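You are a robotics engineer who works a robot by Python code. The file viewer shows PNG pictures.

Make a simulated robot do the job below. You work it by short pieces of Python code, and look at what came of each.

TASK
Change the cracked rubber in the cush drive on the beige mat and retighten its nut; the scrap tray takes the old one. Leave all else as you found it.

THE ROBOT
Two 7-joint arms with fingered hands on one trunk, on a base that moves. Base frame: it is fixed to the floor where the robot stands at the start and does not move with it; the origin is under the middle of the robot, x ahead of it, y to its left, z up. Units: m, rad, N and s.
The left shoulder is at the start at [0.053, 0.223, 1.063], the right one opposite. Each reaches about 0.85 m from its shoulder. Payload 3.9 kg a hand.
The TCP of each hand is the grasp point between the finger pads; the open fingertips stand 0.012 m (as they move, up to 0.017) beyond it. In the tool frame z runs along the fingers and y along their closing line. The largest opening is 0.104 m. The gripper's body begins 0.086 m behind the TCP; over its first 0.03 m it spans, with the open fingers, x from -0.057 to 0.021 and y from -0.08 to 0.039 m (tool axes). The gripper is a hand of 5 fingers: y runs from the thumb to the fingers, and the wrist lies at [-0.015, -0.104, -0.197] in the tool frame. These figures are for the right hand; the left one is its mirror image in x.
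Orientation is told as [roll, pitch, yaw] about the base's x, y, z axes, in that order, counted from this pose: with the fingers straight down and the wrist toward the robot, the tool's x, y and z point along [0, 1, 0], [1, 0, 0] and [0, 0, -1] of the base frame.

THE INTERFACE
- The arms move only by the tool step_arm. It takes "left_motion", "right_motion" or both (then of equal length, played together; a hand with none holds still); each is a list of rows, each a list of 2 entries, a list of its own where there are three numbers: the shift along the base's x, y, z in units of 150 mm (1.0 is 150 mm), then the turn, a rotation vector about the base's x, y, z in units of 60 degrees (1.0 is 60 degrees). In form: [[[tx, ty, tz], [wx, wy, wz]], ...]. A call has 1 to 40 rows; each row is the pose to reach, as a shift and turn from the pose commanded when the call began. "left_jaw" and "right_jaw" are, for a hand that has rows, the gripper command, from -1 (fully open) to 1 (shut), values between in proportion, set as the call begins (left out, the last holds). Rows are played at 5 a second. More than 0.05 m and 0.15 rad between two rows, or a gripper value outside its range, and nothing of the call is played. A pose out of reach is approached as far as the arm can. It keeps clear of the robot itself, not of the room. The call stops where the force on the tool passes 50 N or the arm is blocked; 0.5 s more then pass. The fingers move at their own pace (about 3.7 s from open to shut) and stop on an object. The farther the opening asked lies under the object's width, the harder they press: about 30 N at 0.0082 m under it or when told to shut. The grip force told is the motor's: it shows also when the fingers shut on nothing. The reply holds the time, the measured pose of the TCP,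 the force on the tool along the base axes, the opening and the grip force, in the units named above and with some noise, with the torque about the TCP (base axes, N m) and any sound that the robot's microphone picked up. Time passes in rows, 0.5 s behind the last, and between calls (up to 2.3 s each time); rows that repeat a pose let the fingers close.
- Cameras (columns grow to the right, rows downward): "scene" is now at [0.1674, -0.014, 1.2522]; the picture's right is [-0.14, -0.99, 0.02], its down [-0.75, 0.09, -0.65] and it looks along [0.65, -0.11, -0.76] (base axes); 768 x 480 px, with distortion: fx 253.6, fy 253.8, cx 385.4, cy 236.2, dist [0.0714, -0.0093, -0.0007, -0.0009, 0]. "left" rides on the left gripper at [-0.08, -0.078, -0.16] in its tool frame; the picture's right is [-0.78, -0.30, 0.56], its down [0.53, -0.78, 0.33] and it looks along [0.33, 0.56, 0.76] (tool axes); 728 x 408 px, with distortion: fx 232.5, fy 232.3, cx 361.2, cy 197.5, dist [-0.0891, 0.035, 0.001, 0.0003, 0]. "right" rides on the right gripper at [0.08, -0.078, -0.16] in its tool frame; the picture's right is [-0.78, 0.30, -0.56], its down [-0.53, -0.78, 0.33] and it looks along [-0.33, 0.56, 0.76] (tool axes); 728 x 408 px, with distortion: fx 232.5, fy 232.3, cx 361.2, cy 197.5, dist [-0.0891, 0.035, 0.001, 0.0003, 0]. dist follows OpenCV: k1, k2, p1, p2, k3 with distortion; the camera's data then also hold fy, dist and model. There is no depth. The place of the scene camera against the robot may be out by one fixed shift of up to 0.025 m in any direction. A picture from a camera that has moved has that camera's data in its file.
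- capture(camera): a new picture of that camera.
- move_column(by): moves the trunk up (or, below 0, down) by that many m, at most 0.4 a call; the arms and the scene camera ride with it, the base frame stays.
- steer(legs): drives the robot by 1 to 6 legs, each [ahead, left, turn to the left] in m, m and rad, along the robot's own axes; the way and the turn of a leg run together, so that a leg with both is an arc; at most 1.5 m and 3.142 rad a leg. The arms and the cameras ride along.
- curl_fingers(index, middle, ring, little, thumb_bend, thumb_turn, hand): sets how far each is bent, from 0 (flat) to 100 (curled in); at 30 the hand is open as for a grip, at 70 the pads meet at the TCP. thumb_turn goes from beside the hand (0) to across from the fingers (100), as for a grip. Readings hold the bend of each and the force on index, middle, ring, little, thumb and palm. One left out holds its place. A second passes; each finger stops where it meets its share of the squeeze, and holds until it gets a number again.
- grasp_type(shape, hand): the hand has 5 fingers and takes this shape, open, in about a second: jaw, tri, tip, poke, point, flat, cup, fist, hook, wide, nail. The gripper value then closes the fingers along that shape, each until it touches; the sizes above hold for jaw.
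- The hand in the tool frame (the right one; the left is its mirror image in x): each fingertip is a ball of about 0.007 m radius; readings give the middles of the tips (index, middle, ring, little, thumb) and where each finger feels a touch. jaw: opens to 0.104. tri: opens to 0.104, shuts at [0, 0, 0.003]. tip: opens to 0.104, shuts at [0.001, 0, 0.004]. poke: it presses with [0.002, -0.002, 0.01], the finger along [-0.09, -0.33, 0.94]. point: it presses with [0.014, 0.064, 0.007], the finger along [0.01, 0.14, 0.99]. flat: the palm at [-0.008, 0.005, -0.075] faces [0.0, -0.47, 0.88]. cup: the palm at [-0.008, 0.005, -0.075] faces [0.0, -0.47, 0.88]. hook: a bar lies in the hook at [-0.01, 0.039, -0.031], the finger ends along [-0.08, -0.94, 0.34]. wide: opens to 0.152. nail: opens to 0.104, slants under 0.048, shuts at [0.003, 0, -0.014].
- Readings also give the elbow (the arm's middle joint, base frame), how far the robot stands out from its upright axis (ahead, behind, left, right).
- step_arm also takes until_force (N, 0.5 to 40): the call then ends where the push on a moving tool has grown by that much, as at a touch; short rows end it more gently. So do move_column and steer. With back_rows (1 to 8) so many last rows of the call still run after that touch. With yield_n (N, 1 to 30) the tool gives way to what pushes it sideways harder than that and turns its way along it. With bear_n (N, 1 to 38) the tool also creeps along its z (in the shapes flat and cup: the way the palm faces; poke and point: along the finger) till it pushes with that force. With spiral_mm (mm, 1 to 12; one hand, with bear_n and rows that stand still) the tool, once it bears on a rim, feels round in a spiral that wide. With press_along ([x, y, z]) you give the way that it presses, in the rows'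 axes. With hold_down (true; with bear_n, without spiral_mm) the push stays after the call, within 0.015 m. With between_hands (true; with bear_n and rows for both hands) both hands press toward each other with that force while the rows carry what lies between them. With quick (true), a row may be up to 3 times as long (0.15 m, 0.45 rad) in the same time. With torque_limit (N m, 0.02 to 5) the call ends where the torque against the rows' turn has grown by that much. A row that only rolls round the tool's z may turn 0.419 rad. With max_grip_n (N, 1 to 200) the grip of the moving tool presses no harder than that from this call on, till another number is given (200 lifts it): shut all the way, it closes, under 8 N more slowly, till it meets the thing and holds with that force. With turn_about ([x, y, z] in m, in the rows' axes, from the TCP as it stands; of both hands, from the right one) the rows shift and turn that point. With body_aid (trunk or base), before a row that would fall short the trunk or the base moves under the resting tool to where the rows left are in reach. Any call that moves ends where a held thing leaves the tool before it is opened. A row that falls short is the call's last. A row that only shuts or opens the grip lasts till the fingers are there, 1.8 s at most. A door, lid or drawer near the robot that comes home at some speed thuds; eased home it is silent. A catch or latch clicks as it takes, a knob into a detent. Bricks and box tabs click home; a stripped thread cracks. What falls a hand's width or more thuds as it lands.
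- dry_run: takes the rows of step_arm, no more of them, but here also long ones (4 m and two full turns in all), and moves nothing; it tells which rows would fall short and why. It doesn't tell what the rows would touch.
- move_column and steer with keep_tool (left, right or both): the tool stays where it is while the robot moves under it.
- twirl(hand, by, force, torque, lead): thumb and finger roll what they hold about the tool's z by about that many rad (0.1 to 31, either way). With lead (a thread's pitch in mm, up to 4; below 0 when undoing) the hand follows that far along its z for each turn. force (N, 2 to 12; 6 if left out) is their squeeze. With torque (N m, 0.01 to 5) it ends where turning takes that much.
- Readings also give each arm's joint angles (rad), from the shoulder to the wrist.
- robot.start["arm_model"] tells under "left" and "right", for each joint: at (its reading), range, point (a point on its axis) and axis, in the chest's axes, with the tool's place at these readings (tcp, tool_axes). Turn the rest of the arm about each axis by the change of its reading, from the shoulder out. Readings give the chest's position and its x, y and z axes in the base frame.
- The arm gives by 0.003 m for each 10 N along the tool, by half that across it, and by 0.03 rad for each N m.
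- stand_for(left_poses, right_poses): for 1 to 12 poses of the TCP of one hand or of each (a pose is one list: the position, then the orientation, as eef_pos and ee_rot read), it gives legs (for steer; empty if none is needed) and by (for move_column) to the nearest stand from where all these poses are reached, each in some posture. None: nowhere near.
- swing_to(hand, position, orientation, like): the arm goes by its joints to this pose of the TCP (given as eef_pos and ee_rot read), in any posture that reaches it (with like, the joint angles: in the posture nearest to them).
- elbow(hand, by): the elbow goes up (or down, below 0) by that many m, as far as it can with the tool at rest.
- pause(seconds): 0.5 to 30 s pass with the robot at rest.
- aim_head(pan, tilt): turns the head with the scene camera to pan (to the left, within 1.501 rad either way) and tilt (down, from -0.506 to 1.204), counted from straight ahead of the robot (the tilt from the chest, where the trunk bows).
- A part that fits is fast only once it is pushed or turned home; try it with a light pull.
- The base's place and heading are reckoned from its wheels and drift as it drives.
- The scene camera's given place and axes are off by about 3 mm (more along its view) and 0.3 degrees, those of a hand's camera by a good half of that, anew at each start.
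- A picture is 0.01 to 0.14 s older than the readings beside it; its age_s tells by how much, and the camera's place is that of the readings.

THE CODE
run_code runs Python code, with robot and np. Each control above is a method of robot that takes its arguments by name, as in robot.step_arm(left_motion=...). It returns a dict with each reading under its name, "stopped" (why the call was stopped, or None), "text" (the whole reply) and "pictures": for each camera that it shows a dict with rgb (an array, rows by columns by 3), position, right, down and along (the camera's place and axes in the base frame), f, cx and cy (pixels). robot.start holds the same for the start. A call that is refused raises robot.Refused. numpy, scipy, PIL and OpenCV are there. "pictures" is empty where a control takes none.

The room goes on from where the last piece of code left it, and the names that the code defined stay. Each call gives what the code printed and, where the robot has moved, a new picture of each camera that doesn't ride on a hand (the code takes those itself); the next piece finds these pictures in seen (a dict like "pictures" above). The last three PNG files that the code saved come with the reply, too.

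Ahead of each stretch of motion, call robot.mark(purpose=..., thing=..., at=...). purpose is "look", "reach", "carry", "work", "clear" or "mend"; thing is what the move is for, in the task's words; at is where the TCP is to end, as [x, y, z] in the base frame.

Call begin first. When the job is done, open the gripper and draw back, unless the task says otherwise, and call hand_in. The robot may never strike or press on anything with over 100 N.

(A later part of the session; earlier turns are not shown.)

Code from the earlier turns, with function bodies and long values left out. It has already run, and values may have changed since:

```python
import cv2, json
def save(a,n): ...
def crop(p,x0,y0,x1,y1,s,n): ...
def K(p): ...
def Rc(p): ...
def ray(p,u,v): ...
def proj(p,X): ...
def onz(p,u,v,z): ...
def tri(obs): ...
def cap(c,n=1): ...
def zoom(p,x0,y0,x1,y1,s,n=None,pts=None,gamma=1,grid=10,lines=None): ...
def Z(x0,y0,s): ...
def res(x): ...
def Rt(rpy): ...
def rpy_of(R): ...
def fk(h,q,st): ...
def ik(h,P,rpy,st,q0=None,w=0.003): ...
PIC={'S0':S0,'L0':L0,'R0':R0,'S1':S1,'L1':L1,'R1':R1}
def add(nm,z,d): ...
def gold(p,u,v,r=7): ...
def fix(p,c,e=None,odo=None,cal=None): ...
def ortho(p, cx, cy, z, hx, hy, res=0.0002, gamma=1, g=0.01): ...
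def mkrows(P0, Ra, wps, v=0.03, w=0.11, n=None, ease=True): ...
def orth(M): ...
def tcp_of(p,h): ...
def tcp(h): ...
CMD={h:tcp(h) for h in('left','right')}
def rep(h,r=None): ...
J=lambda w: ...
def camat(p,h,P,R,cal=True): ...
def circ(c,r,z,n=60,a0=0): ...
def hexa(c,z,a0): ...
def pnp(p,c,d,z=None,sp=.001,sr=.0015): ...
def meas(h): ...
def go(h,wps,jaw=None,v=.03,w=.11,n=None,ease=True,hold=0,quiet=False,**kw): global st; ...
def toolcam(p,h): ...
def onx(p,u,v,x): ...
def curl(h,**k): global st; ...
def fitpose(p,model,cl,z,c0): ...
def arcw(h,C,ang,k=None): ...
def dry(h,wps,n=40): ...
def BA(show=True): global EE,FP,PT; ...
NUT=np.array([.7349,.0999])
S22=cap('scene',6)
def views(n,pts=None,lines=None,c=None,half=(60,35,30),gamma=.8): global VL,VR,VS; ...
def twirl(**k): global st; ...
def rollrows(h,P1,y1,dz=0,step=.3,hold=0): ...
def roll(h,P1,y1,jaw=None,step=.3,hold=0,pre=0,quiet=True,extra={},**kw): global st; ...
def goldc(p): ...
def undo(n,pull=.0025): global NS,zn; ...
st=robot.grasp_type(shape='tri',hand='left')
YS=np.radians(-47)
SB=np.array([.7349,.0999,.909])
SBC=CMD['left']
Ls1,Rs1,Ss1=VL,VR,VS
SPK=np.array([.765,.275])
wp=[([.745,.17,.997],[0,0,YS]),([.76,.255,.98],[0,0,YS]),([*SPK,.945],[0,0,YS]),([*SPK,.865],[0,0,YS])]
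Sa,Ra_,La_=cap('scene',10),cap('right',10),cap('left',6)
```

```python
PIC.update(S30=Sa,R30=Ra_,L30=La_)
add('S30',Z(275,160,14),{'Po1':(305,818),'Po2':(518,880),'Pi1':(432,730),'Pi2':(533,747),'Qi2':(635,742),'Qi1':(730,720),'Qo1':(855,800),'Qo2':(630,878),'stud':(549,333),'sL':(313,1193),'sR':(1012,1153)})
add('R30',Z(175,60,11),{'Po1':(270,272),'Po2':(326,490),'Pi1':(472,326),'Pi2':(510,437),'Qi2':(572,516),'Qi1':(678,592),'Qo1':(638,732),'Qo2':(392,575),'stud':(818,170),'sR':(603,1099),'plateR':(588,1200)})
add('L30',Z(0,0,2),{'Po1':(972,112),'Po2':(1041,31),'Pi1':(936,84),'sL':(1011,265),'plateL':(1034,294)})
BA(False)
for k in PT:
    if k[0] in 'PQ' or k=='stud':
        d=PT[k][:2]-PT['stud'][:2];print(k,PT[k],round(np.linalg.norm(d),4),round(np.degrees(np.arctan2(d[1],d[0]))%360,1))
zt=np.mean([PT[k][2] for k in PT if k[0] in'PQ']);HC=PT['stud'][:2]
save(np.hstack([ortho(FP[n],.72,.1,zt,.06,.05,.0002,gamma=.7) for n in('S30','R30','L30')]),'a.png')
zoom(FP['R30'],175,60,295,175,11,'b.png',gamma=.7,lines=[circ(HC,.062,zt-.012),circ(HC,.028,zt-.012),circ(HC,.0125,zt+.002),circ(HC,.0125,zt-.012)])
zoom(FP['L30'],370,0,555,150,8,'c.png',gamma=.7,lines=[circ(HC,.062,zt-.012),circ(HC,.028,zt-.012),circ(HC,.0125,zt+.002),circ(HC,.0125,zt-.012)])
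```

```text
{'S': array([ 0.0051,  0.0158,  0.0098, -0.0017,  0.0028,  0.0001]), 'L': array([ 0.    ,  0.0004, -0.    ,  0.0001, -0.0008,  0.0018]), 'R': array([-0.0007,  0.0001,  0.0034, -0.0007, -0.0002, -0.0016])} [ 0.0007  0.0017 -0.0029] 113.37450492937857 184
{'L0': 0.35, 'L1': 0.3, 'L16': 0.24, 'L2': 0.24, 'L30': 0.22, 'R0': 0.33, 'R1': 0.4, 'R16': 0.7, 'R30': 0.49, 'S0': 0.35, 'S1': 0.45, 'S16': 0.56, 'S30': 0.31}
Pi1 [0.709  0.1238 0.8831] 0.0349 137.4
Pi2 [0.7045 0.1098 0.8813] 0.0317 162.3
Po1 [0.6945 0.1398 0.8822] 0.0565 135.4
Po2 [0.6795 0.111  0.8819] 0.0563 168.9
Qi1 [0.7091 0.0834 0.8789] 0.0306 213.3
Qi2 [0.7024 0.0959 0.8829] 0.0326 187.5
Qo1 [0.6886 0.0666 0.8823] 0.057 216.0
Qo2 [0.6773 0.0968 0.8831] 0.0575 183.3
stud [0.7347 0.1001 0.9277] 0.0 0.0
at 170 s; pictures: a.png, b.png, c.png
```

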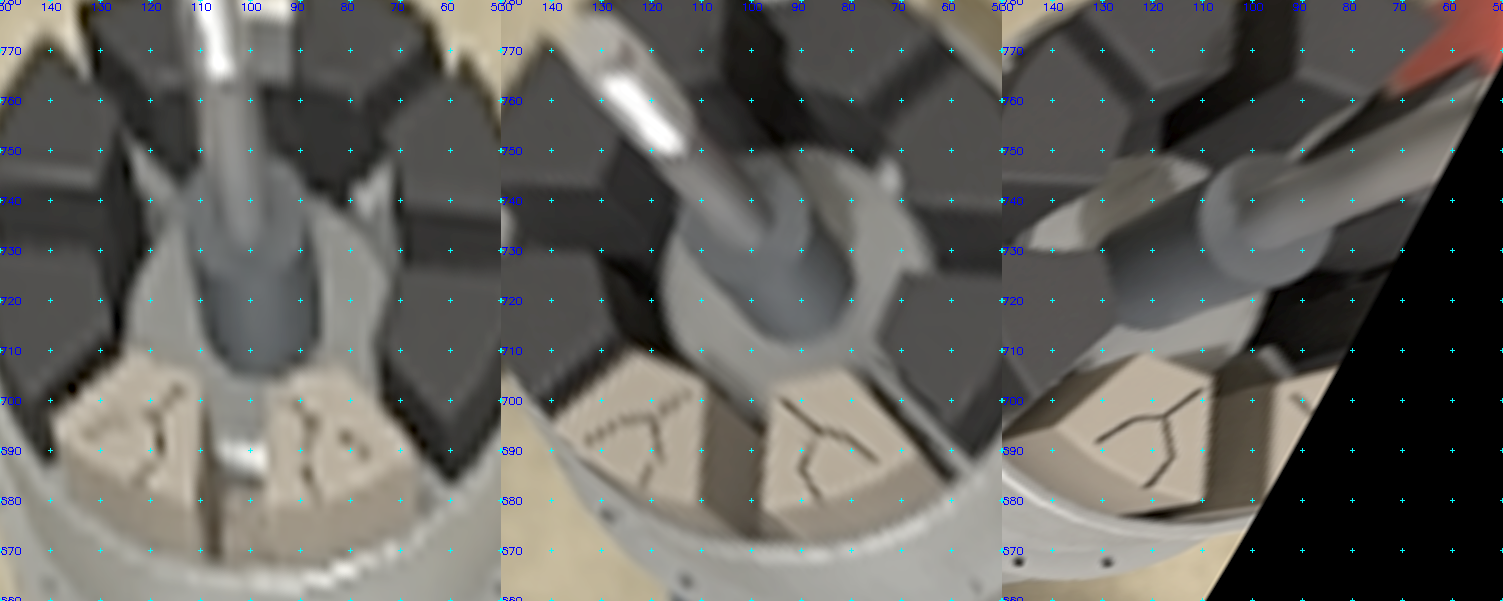

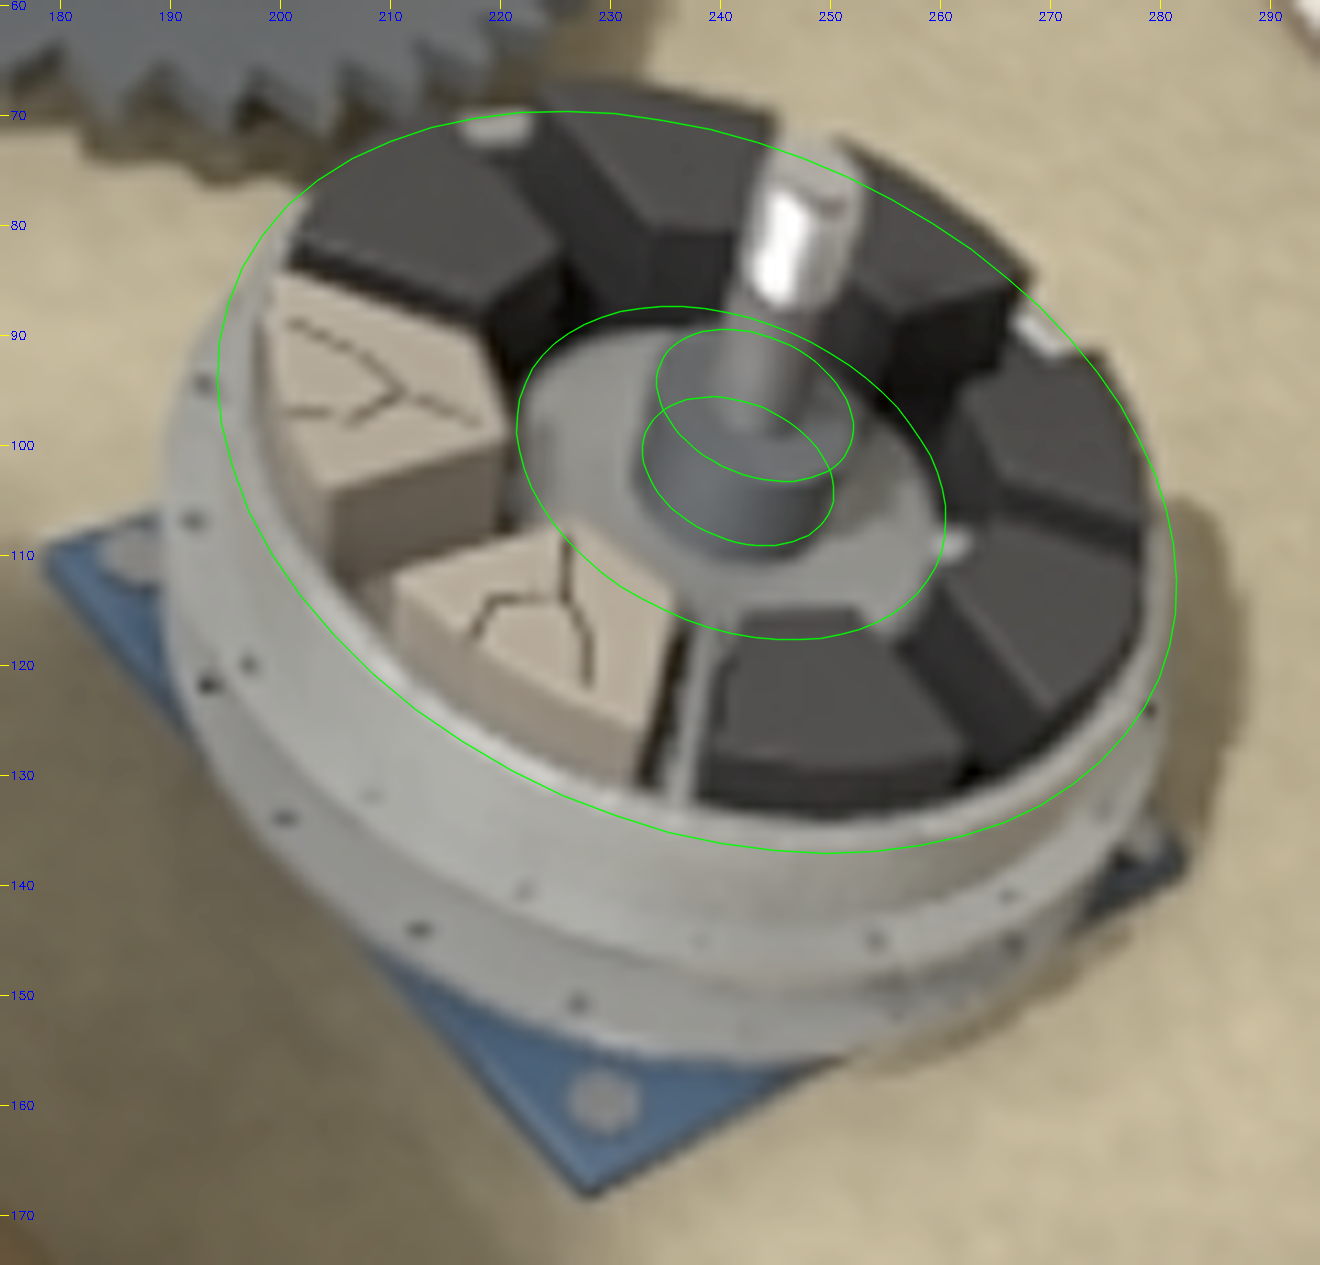

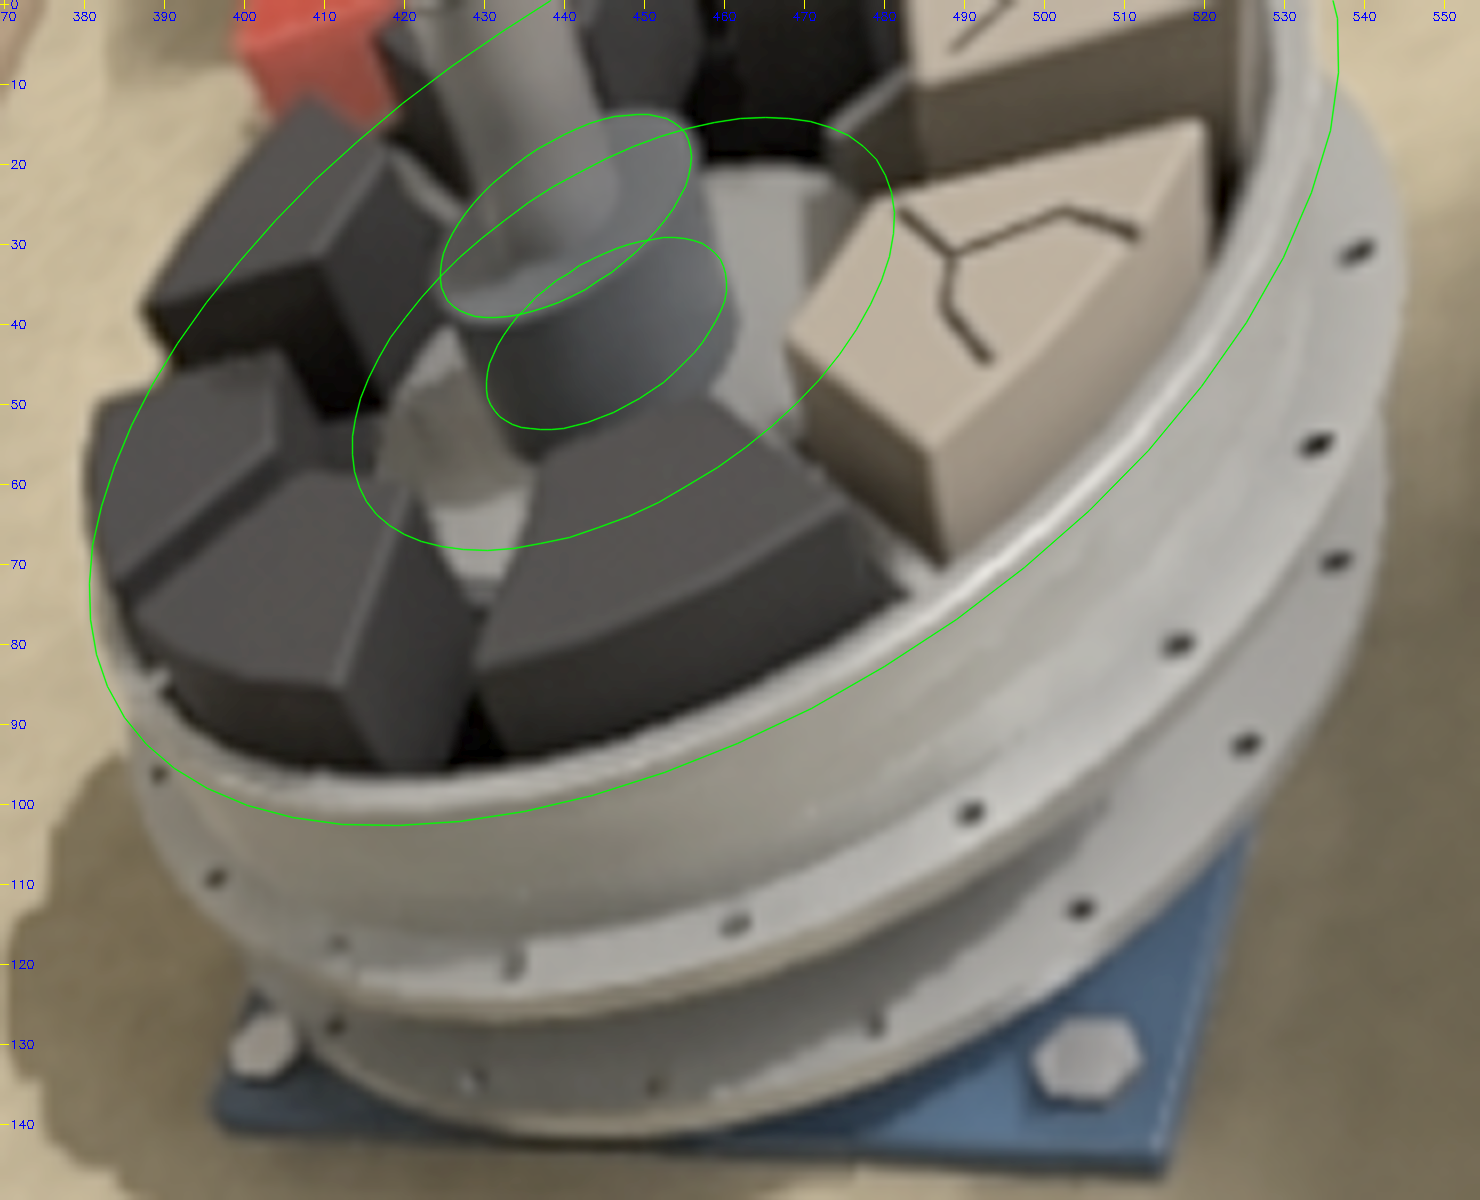

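```python
P,R=np.array([.7343,.1002,.9944]),Rt([0,0,YS])
zs,zr=Z(255,120,10),Z(160,20,8)
Rs=dict(FP['R30']);Ss=dict(FP['S30'])
print(proj(Rs,PT['sR']),zr(555,1119),proj(Ss,PT['sR']),zs(918,1222))
for n,a,b in[('dip',(700,225),(1025,215)),('pip',(707,62),(1132,97)),('hole',(505,318),(797,105))]:
    X,e=tri([(Ss,*zs(*a)),(Rs,*zr(*b))]);print(n,R.T@(X-P),e)
print(onx(camat(Ss,'left',np.zeros(3),np.eye(3)),1,1,0) if 0 else '')
def sideview(p,P,R,x0,res=.0002):
    ys=np.arange(-.075,.075,res);zs_=np.arange(-.1,.02,res);Zz,Yy=np.meshgrid(zs_,ys,indexing='ij')
    uv=proj(p,P+np.c_[np.full(Yy.size,x0),Yy.ravel(),Zz.ravel()]@R.T).reshape(*Yy.shape,2).astype(np.float32)
    a=cv2.remap(p['rgb'],uv[...,0],uv[...,1],cv2.INTER_CUBIC);a=(255*(a/255.)**.7).astype(np.uint8)
    for y in range(-70,71,10):
        cv2.putText(a,str(y),(int((y/1000+.075)/res)-8,10),0,.35,(0,0,255),1)
        for z in range(-90,20,10):
            cv2.drawMarker(a,(int((y/1000+.075)/res),int((z/1000+.1)/res)),(0,255,255),0,4,1);cv2.putText(a,str(z),(0,int((z/1000+.1)/res)+4),0,.35,(0,0,255),1)
    return a
save(np.hstack([sideview(Ss1,P,R,0),sideview(fix(S22,'S'),np.array([.7347,.0997,.9487]),Rt([0,-.003,YS]),0)]),'a.png')
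print(Rt([0,0,YS]).T@(Ss1['position']-P))
```

```text
[[229.4755 159.323 ]] (228.9375, 159.4375) [[346.8154 241.8533]] (346.35, 241.75)
dip [-0.0146  0.0301 -0.0092] [array([-0.1, -0.1]), array([-0.1,  0.2])]
pip [-0.0152  0.0369 -0.0339] [array([0.1, 0.1]), array([ 0.1, -0.2])]
hole [ 0.001  -0.0006  0.0009] [array([0.1, 0.2]), array([ 0.1, -0.3])]

[-0.3405 -0.2211 -0.2364]
at 170 s; pictures: a.png
```

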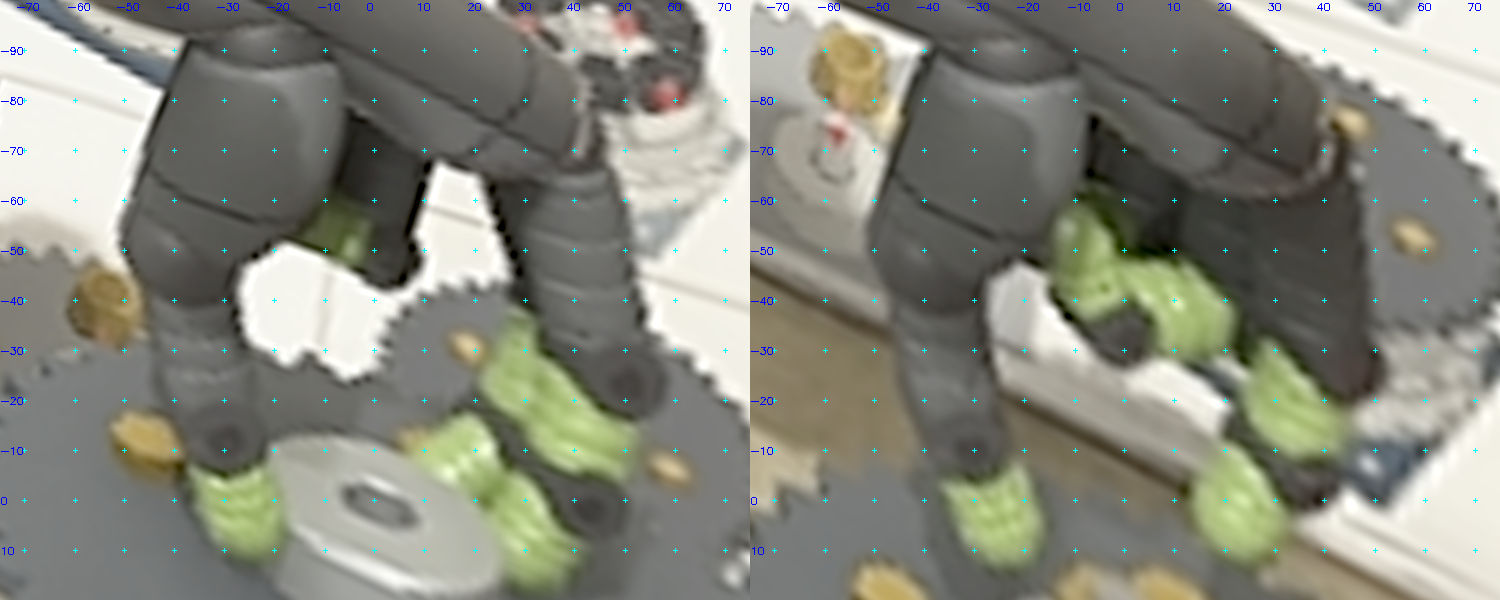

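```python
Rnew=Ra_
robot.mark(purpose='reach',thing='cracked rubber',at=[.686,.111,.882])
curl('right',index=55,middle=54,ring=95,little=96,thumb_bend=61,thumb_turn=100)
CMD['right']=(np.array([.6198,-.1297,1.0322]),Rt([-.002,-.005,.3035]))
wp=[([.66,.02,.99],[0,0,.05]),([.684,.110,.945],[0,0,-.2]),([.684,.110,.905],[0,0,-.2])]
print(proj(FP['R30'],[PT[k] for k in('Ai1','Bi1','Ao2','Bo2','Bo1')]))
dry('right',wp,15)
zoom(Rnew,270,215,360,315,12,'b.png',gamma=.55)
```

```text
t 171.9 STOP None
  right tcp [ 0.6205 -0.1289  1.0319] [-0.0002 -0.0034  0.3004] read [0.6186, -0.1289, 1.0319] [-0.003, 0.002, 0.299] cmd [ 0.62 -0.13  1.03] [0.  0.  0.3]
  F [0.5, -0.1, -0.2] M [0.0, -0.03, 0.03] w 0.0314 g 0.1 ff [0.0, 0.0, 0.0, 0.1, 0.0, 0.1]
   left_mean force [0.09, 1.01, -7.04]
   left_touch [[-0.009, 0.0189, 0.0043], [0.0065, 0.0161, 0.0044], None, None, [0.0005, -0.0226, 0.0027]]
   right_mean force [0.0, 0.16, 0.02]
  tips [[0.0054, 0.0267, 0.003], [-0.0107, 0.0281, 0.0041], [-0.023, -0.0217, -0.0296], [-0.0332, -0.0148, -0.0265], [0.0004, -0.0201, 0.0028]] [55.0, 54.0, 85.0, 81.0, 62.0, 100.0]
[[273.5597 233.7732]
 [276.1014 261.1725]
 [292.5176 240.8717]
 [293.6712 249.9508]
 [287.5361 270.0084]]
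every row is in reach
right fingertips at the last pose, as now bent (base frame): [[0.711, 0.11, 0.901], [0.709, 0.093, 0.901], [0.658, 0.092, 0.935], [0.662, 0.08, 0.932], [0.664, 0.114, 0.902]]
at 172 s; pictures: scene, b.png
```

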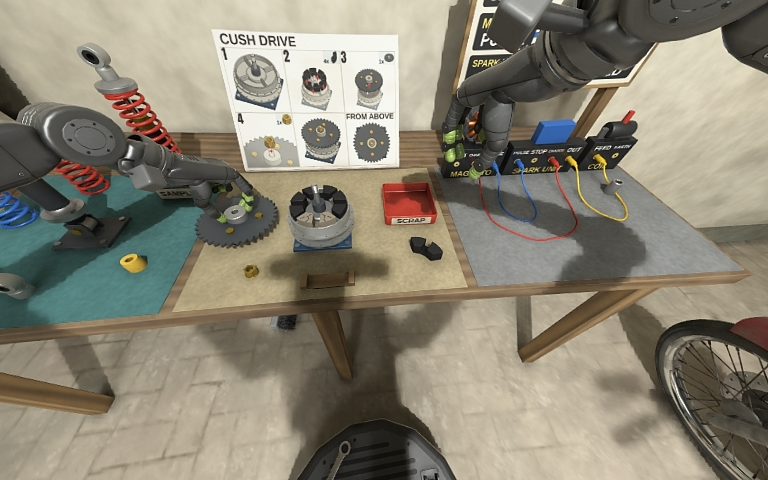

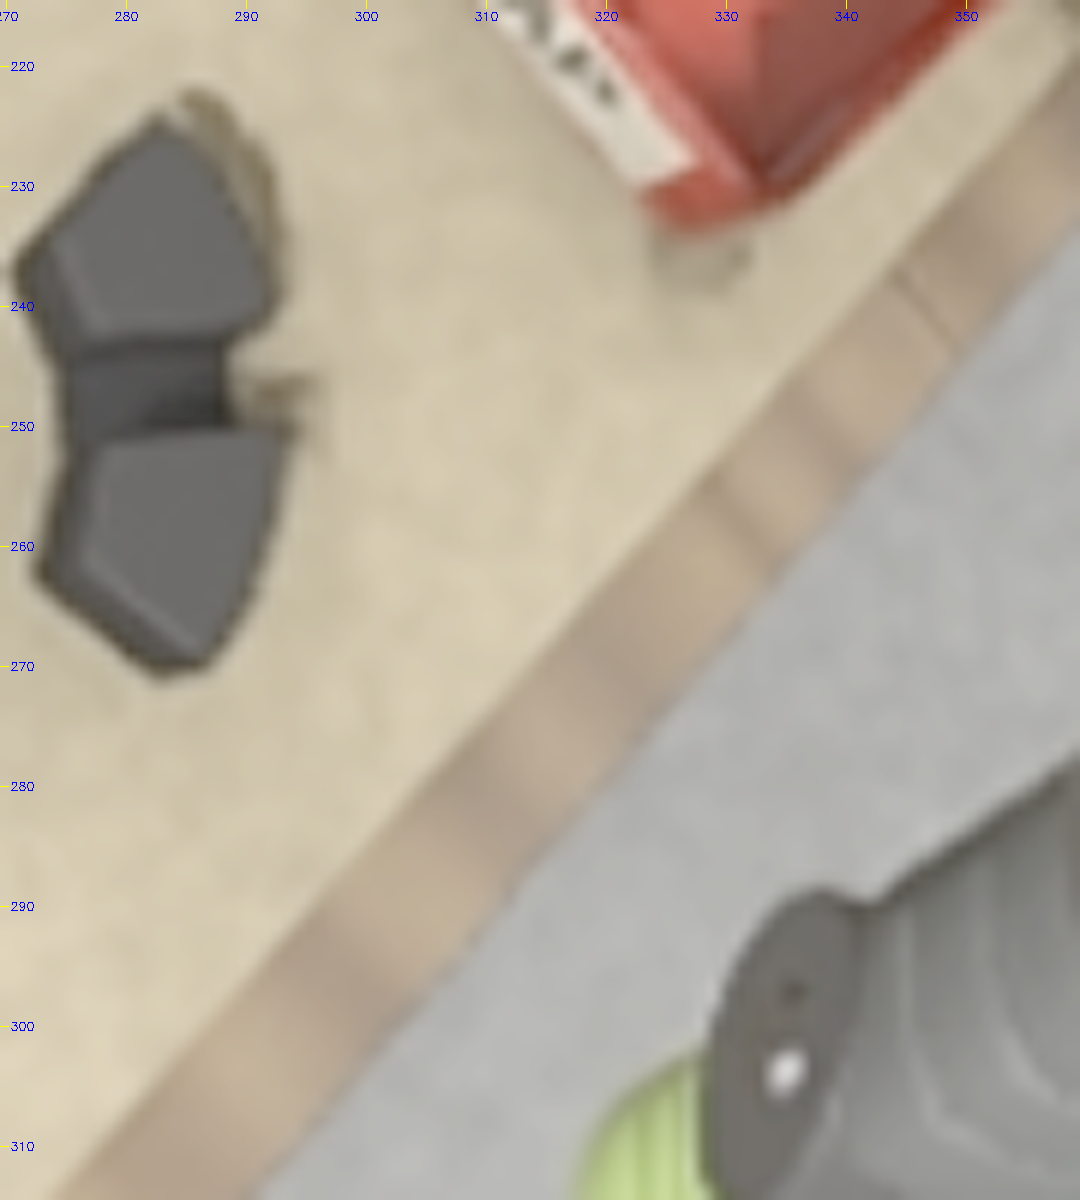

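```python
RG=[0,-.05,-.2]
go('right',[([.655,.02,.99],[0,-.03,.05]),([.683,.108,.945],RG),([.6855,.110,.902],RG)],hold=2);print(st['right_fingertips'])
def tipsW(h):
    P,R=meas(h);return P+np.array(st[h+'_fingertips'])@R.T
OLD=np.array([PT[k] for k in('Po1','Pi1','Pi2','Po2','Qo2','Qi2','Qi1','Qo1')]);OLD[:,2]=.8822
views('a.png',pts=np.vstack([tipsW('right'),OLD,PT['stud']]),c=[.695,.103,.89],half=(70,65,35))
zoom(VR,270,160,430,310,8,'b.png',gamma=.8)
```

```text
t 175.5 STOP None
  right tcp [0.6837 0.108  0.9041] [-0.0002 -0.054  -0.2193] read [0.6831, 0.108, 0.9038] [0.0, -0.052, -0.221] cmd [0.6855 0.11   0.902 ] [ 0.   -0.05 -0.2 ]
  F [-6.0, -8.5, 2.6] M [0.14, -0.26, -0.36] w 0.0317 g 4.9 ff [0.1, 9.8, 0.0, 0.1, 0.0, 0.1]
   left_mean force [-0.15, 0.47, -7.6]
   left_touch [[-0.0078, 0.0184, 0.0034], [0.007, 0.0156, 0.0035], None, None, [-0.0015, -0.0203, 0.0027]]
   right_mean force [-4.85, -5.71, 2.28]
   right_touch [None, [-0.0036, 0.0501, -0.0215], None, None, None]
   right joints allow a turn about the tool's z of [1.396, -3.142]
[[0.0054, 0.0267, 0.003], [-0.0096, 0.0276, 0.0041], [-0.0237, -0.0146, -0.0543], [-0.0353, -0.014, -0.0603], [0.0004, -0.0201, 0.0028]]
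at 175 s; pictures: scene, a.png, b.png
```

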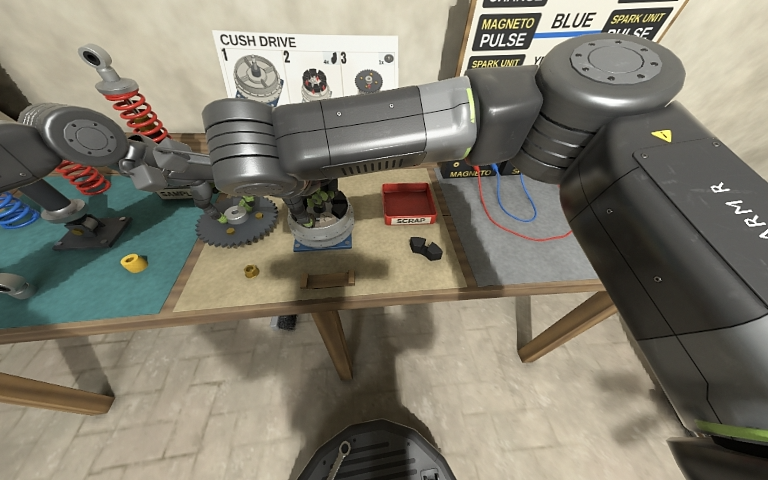

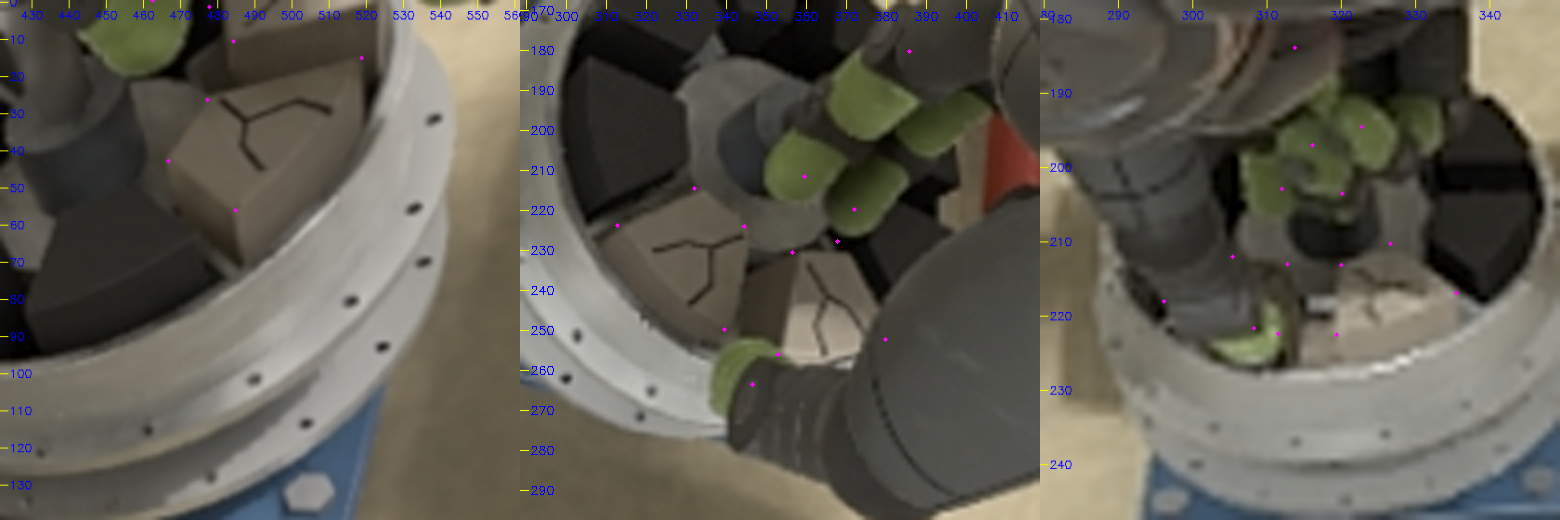

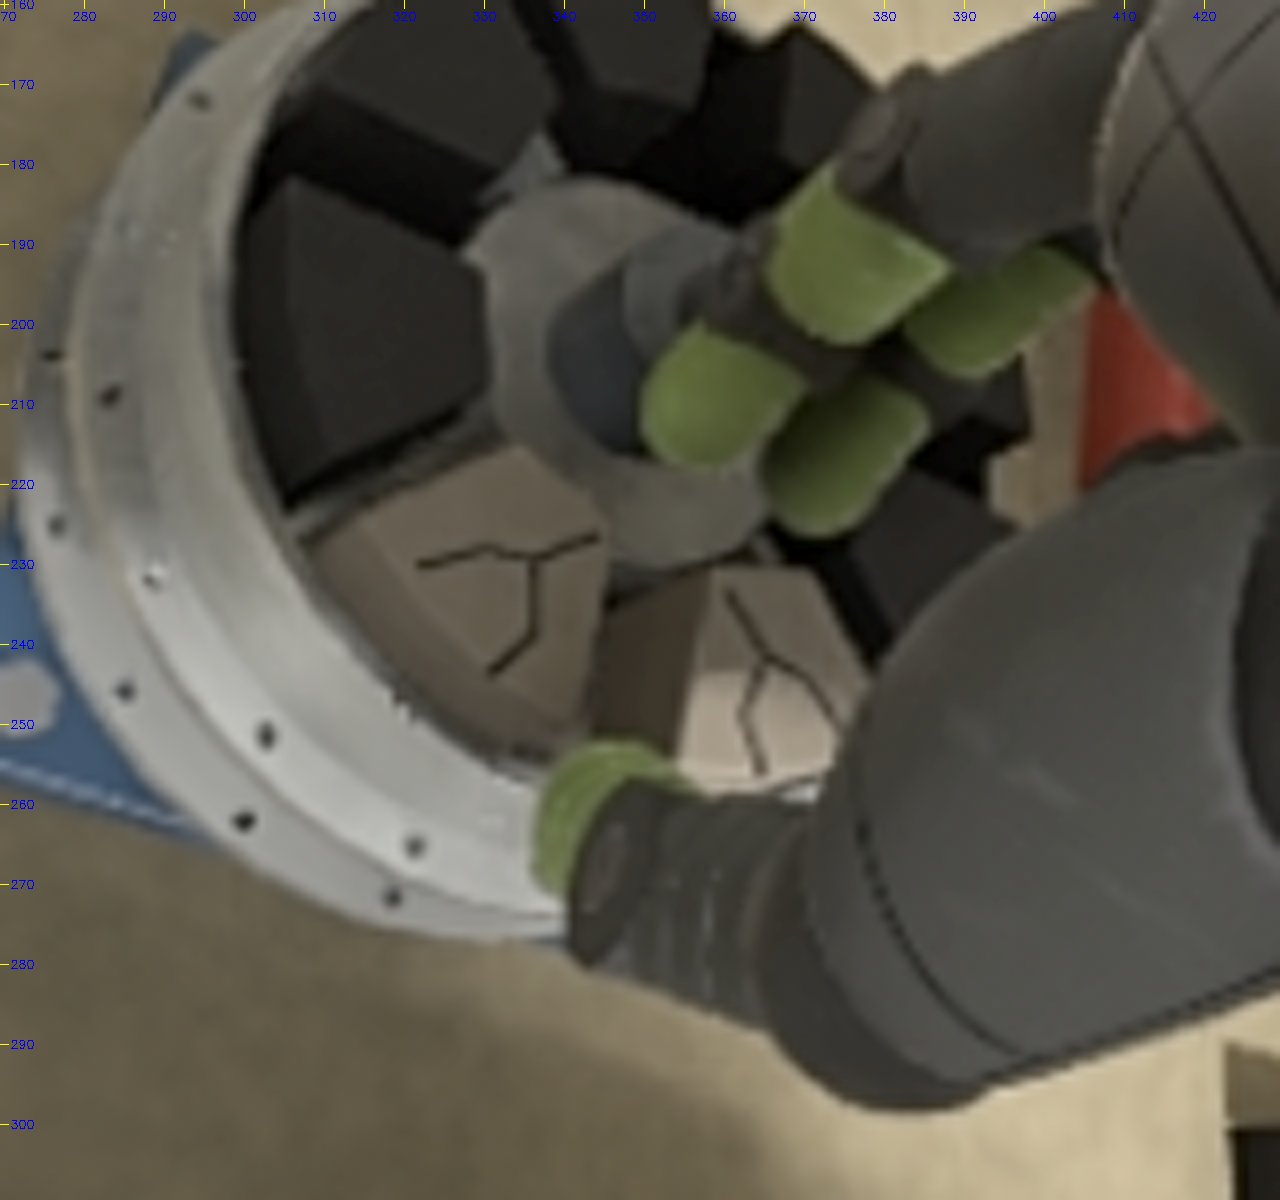

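```python
RG=[0,-.05,-.384];GP=np.array([.6844,.1142,.882])
if 'every row' in dry('right',[(GP+[0,0,.02],RG),(GP,RG)],8):
    go('right',[(GP+[0,0,.018],RG)],n=3)
    curl('right',middle=50)
views('a.png',pts=np.vstack([tipsW('right'),OLD,PT['stud']]),c=[.695,.103,.89],half=(70,65,35))
zoom(VR,270,160,430,310,8,'b.png',gamma=.8)
save(np.vstack([VL['rgb'],VR['rgb']]),'c.png')
```

```text
every row is in reach
right fingertips at the last pose, as now bent (base frame): [[0.711, 0.109, 0.879], [0.706, 0.094, 0.879], [0.658, 0.098, 0.935], [0.656, 0.088, 0.942], [0.665, 0.122, 0.878]]
t 177.2 STOP None
  right tcp [0.6861 0.1142 0.8995] [ 0.0012 -0.0435 -0.3839] read [0.6842, 0.113, 0.9002] [0.001, -0.042, -0.385] cmd [0.6844 0.1142 0.9   ] [ 0.    -0.05  -0.384]
  F [0.1, -0.3, 0.3] M [0.03, -0.02, -0.02] w 0.0317 g 0.0 ff [0.0, 0.1, 0.1, 0.0, 0.0, 0.0]
   left_touch [[-0.0085, 0.0185, 0.0037], [0.0065, 0.0166, 0.0037], None, None, [-0.0005, -0.0203, 0.0032]]
   right joints allow a turn about the tool's z of [1.222, -3.316]
t 178.1 STOP None
  right tcp [0.6861 0.1143 0.8995] [ 0.0012 -0.0435 -0.3838] read [0.6842, 0.1131, 0.9002] [0.001, -0.042, -0.385] cmd [0.6844 0.1142 0.9   ] [ 0.    -0.05  -0.384]
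  F [0.5, -0.1, -0.6] M [0.02, -0.03, 0.04] w 0.0317 g 0.0 ff [0.0, 0.0, 0.0, 0.0, 0.0, 0.1]
   left_mean force [-1.31, -0.14, -6.84]
   left_touch [[-0.0076, 0.0188, 0.0041], [0.007, 0.0172, 0.005], None, None, [-0.0006, -0.0206, 0.0036]]
   right_mean force [-0.04, 0.1, 0.07]
  tips [[0.0054, 0.0267, 0.003], [-0.011, 0.0333, 0.0037], [-0.0237, -0.0146, -0.0543], [-0.0353, -0.014, -0.0603], [0.0004, -0.0201, 0.0028]] [55.0, 50.0, 95.0, 96.0, 61.0, 100.0]
at 178 s; pictures: scene, a.png, b.png, c.png
```

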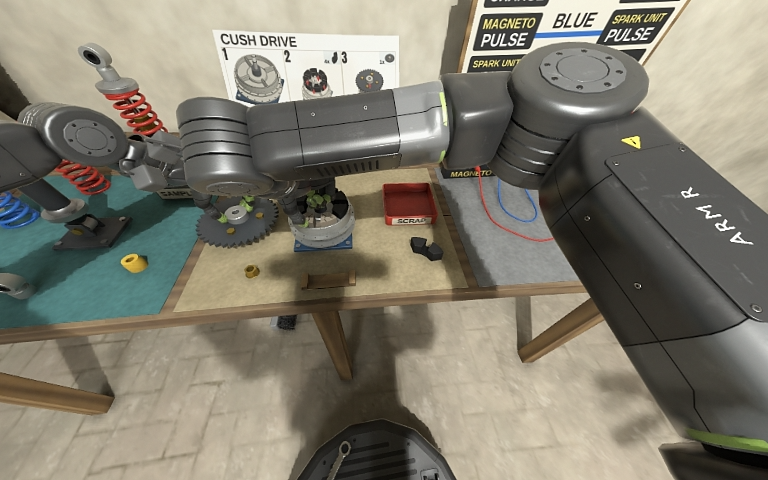

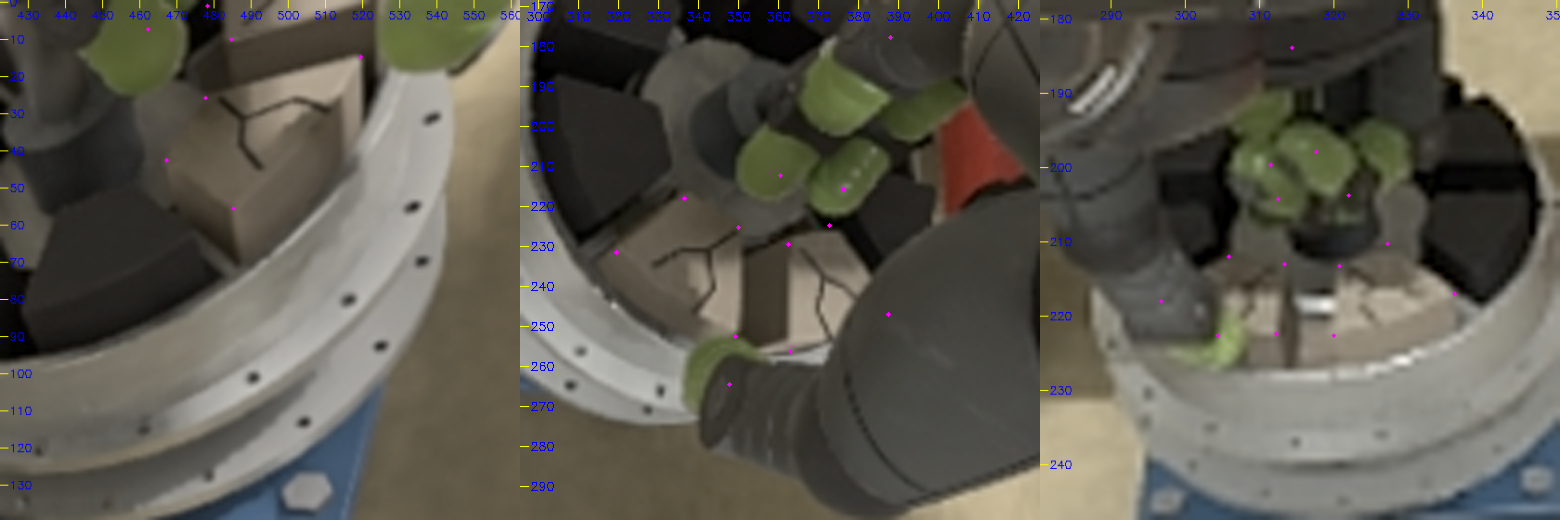

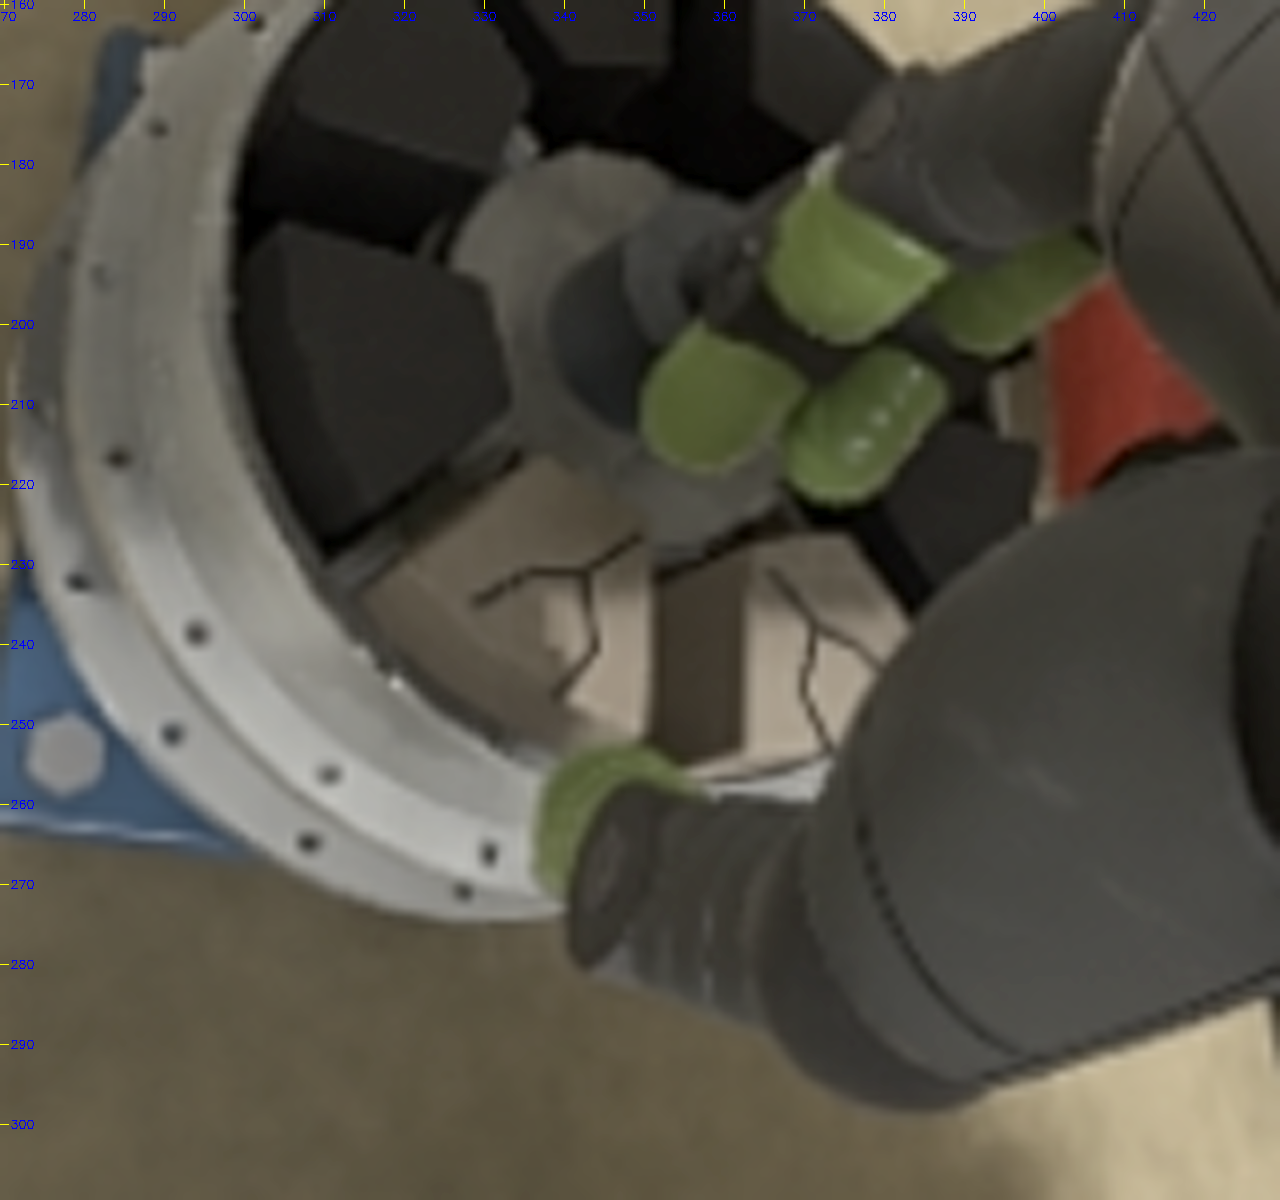

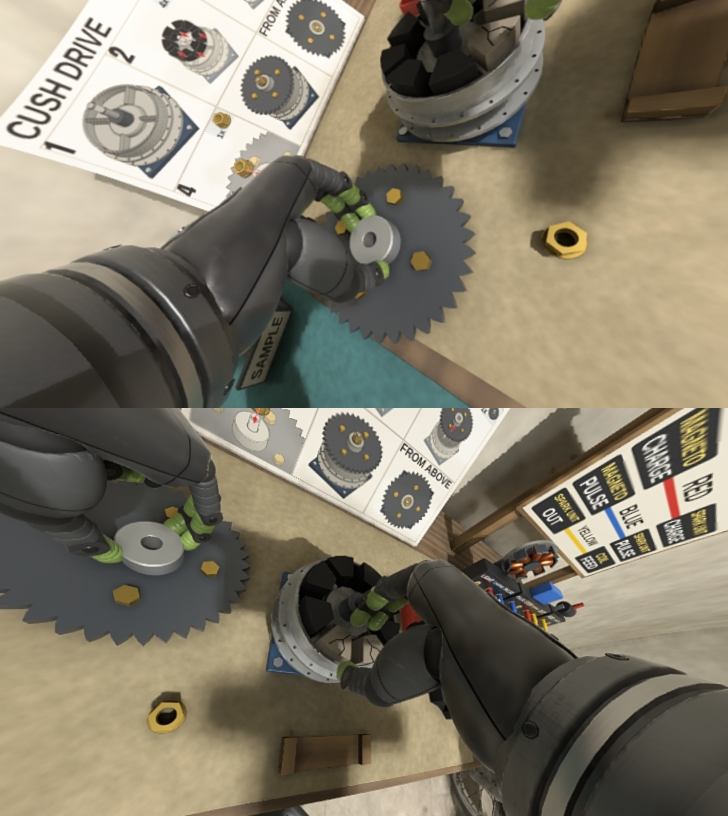

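```python
go('right',[(GP,RG)],v=.004,until_force=3,max_grip_n=8,hold=2)
if not st['stopped']:
    curl('right',index=60.5,middle=55,thumb_bend=71)
views('a.png',pts=np.vstack([tipsW('right'),OLD,PT['stud']]),c=[.695,.103,.885],half=(70,65,35))
Rold0=VR;zoom(VR,290,180,410,290,10,'b.png',gamma=.8)
```

```text
t 180.0 STOP stopped in row 7 (right hand): the force on the tool changed by as much as was asked; the commanded pose now lies on the row's line, as far along as the tool got
  right tcp [0.6843 0.1137 0.8851] [ 0.0002 -0.0448 -0.3825] read [0.6836, 0.1143, 0.8833] [0.0, -0.043, -0.385] cmd [0.6839 0.114  0.8842] [ 0.0001 -0.0439 -0.3837]
  F [-0.3, 0.3, 0.6] M [-0.02, -0.05, 0.01] w 0.0317 g 0.7 ff [0.8, 0.0, 0.0, 0.0, 0.0, 0.1]
   left_touch [[-0.0088, 0.0195, 0.0037], [0.0061, 0.0175, 0.0037], None, None, [-0.0011, -0.0216, 0.003]]
   right_touch [[0.0048, 0.0482, -0.0344], None, None, None, None]
   right joints allow a turn about the tool's z of [1.222, -3.316]
   stopped in row 7 (right hand) the force on the tool changed by as much as was asked; the commanded pose now lies on the row's line, as far along as the tool got
at 180 s; pictures: scene, a.png, b.png
```

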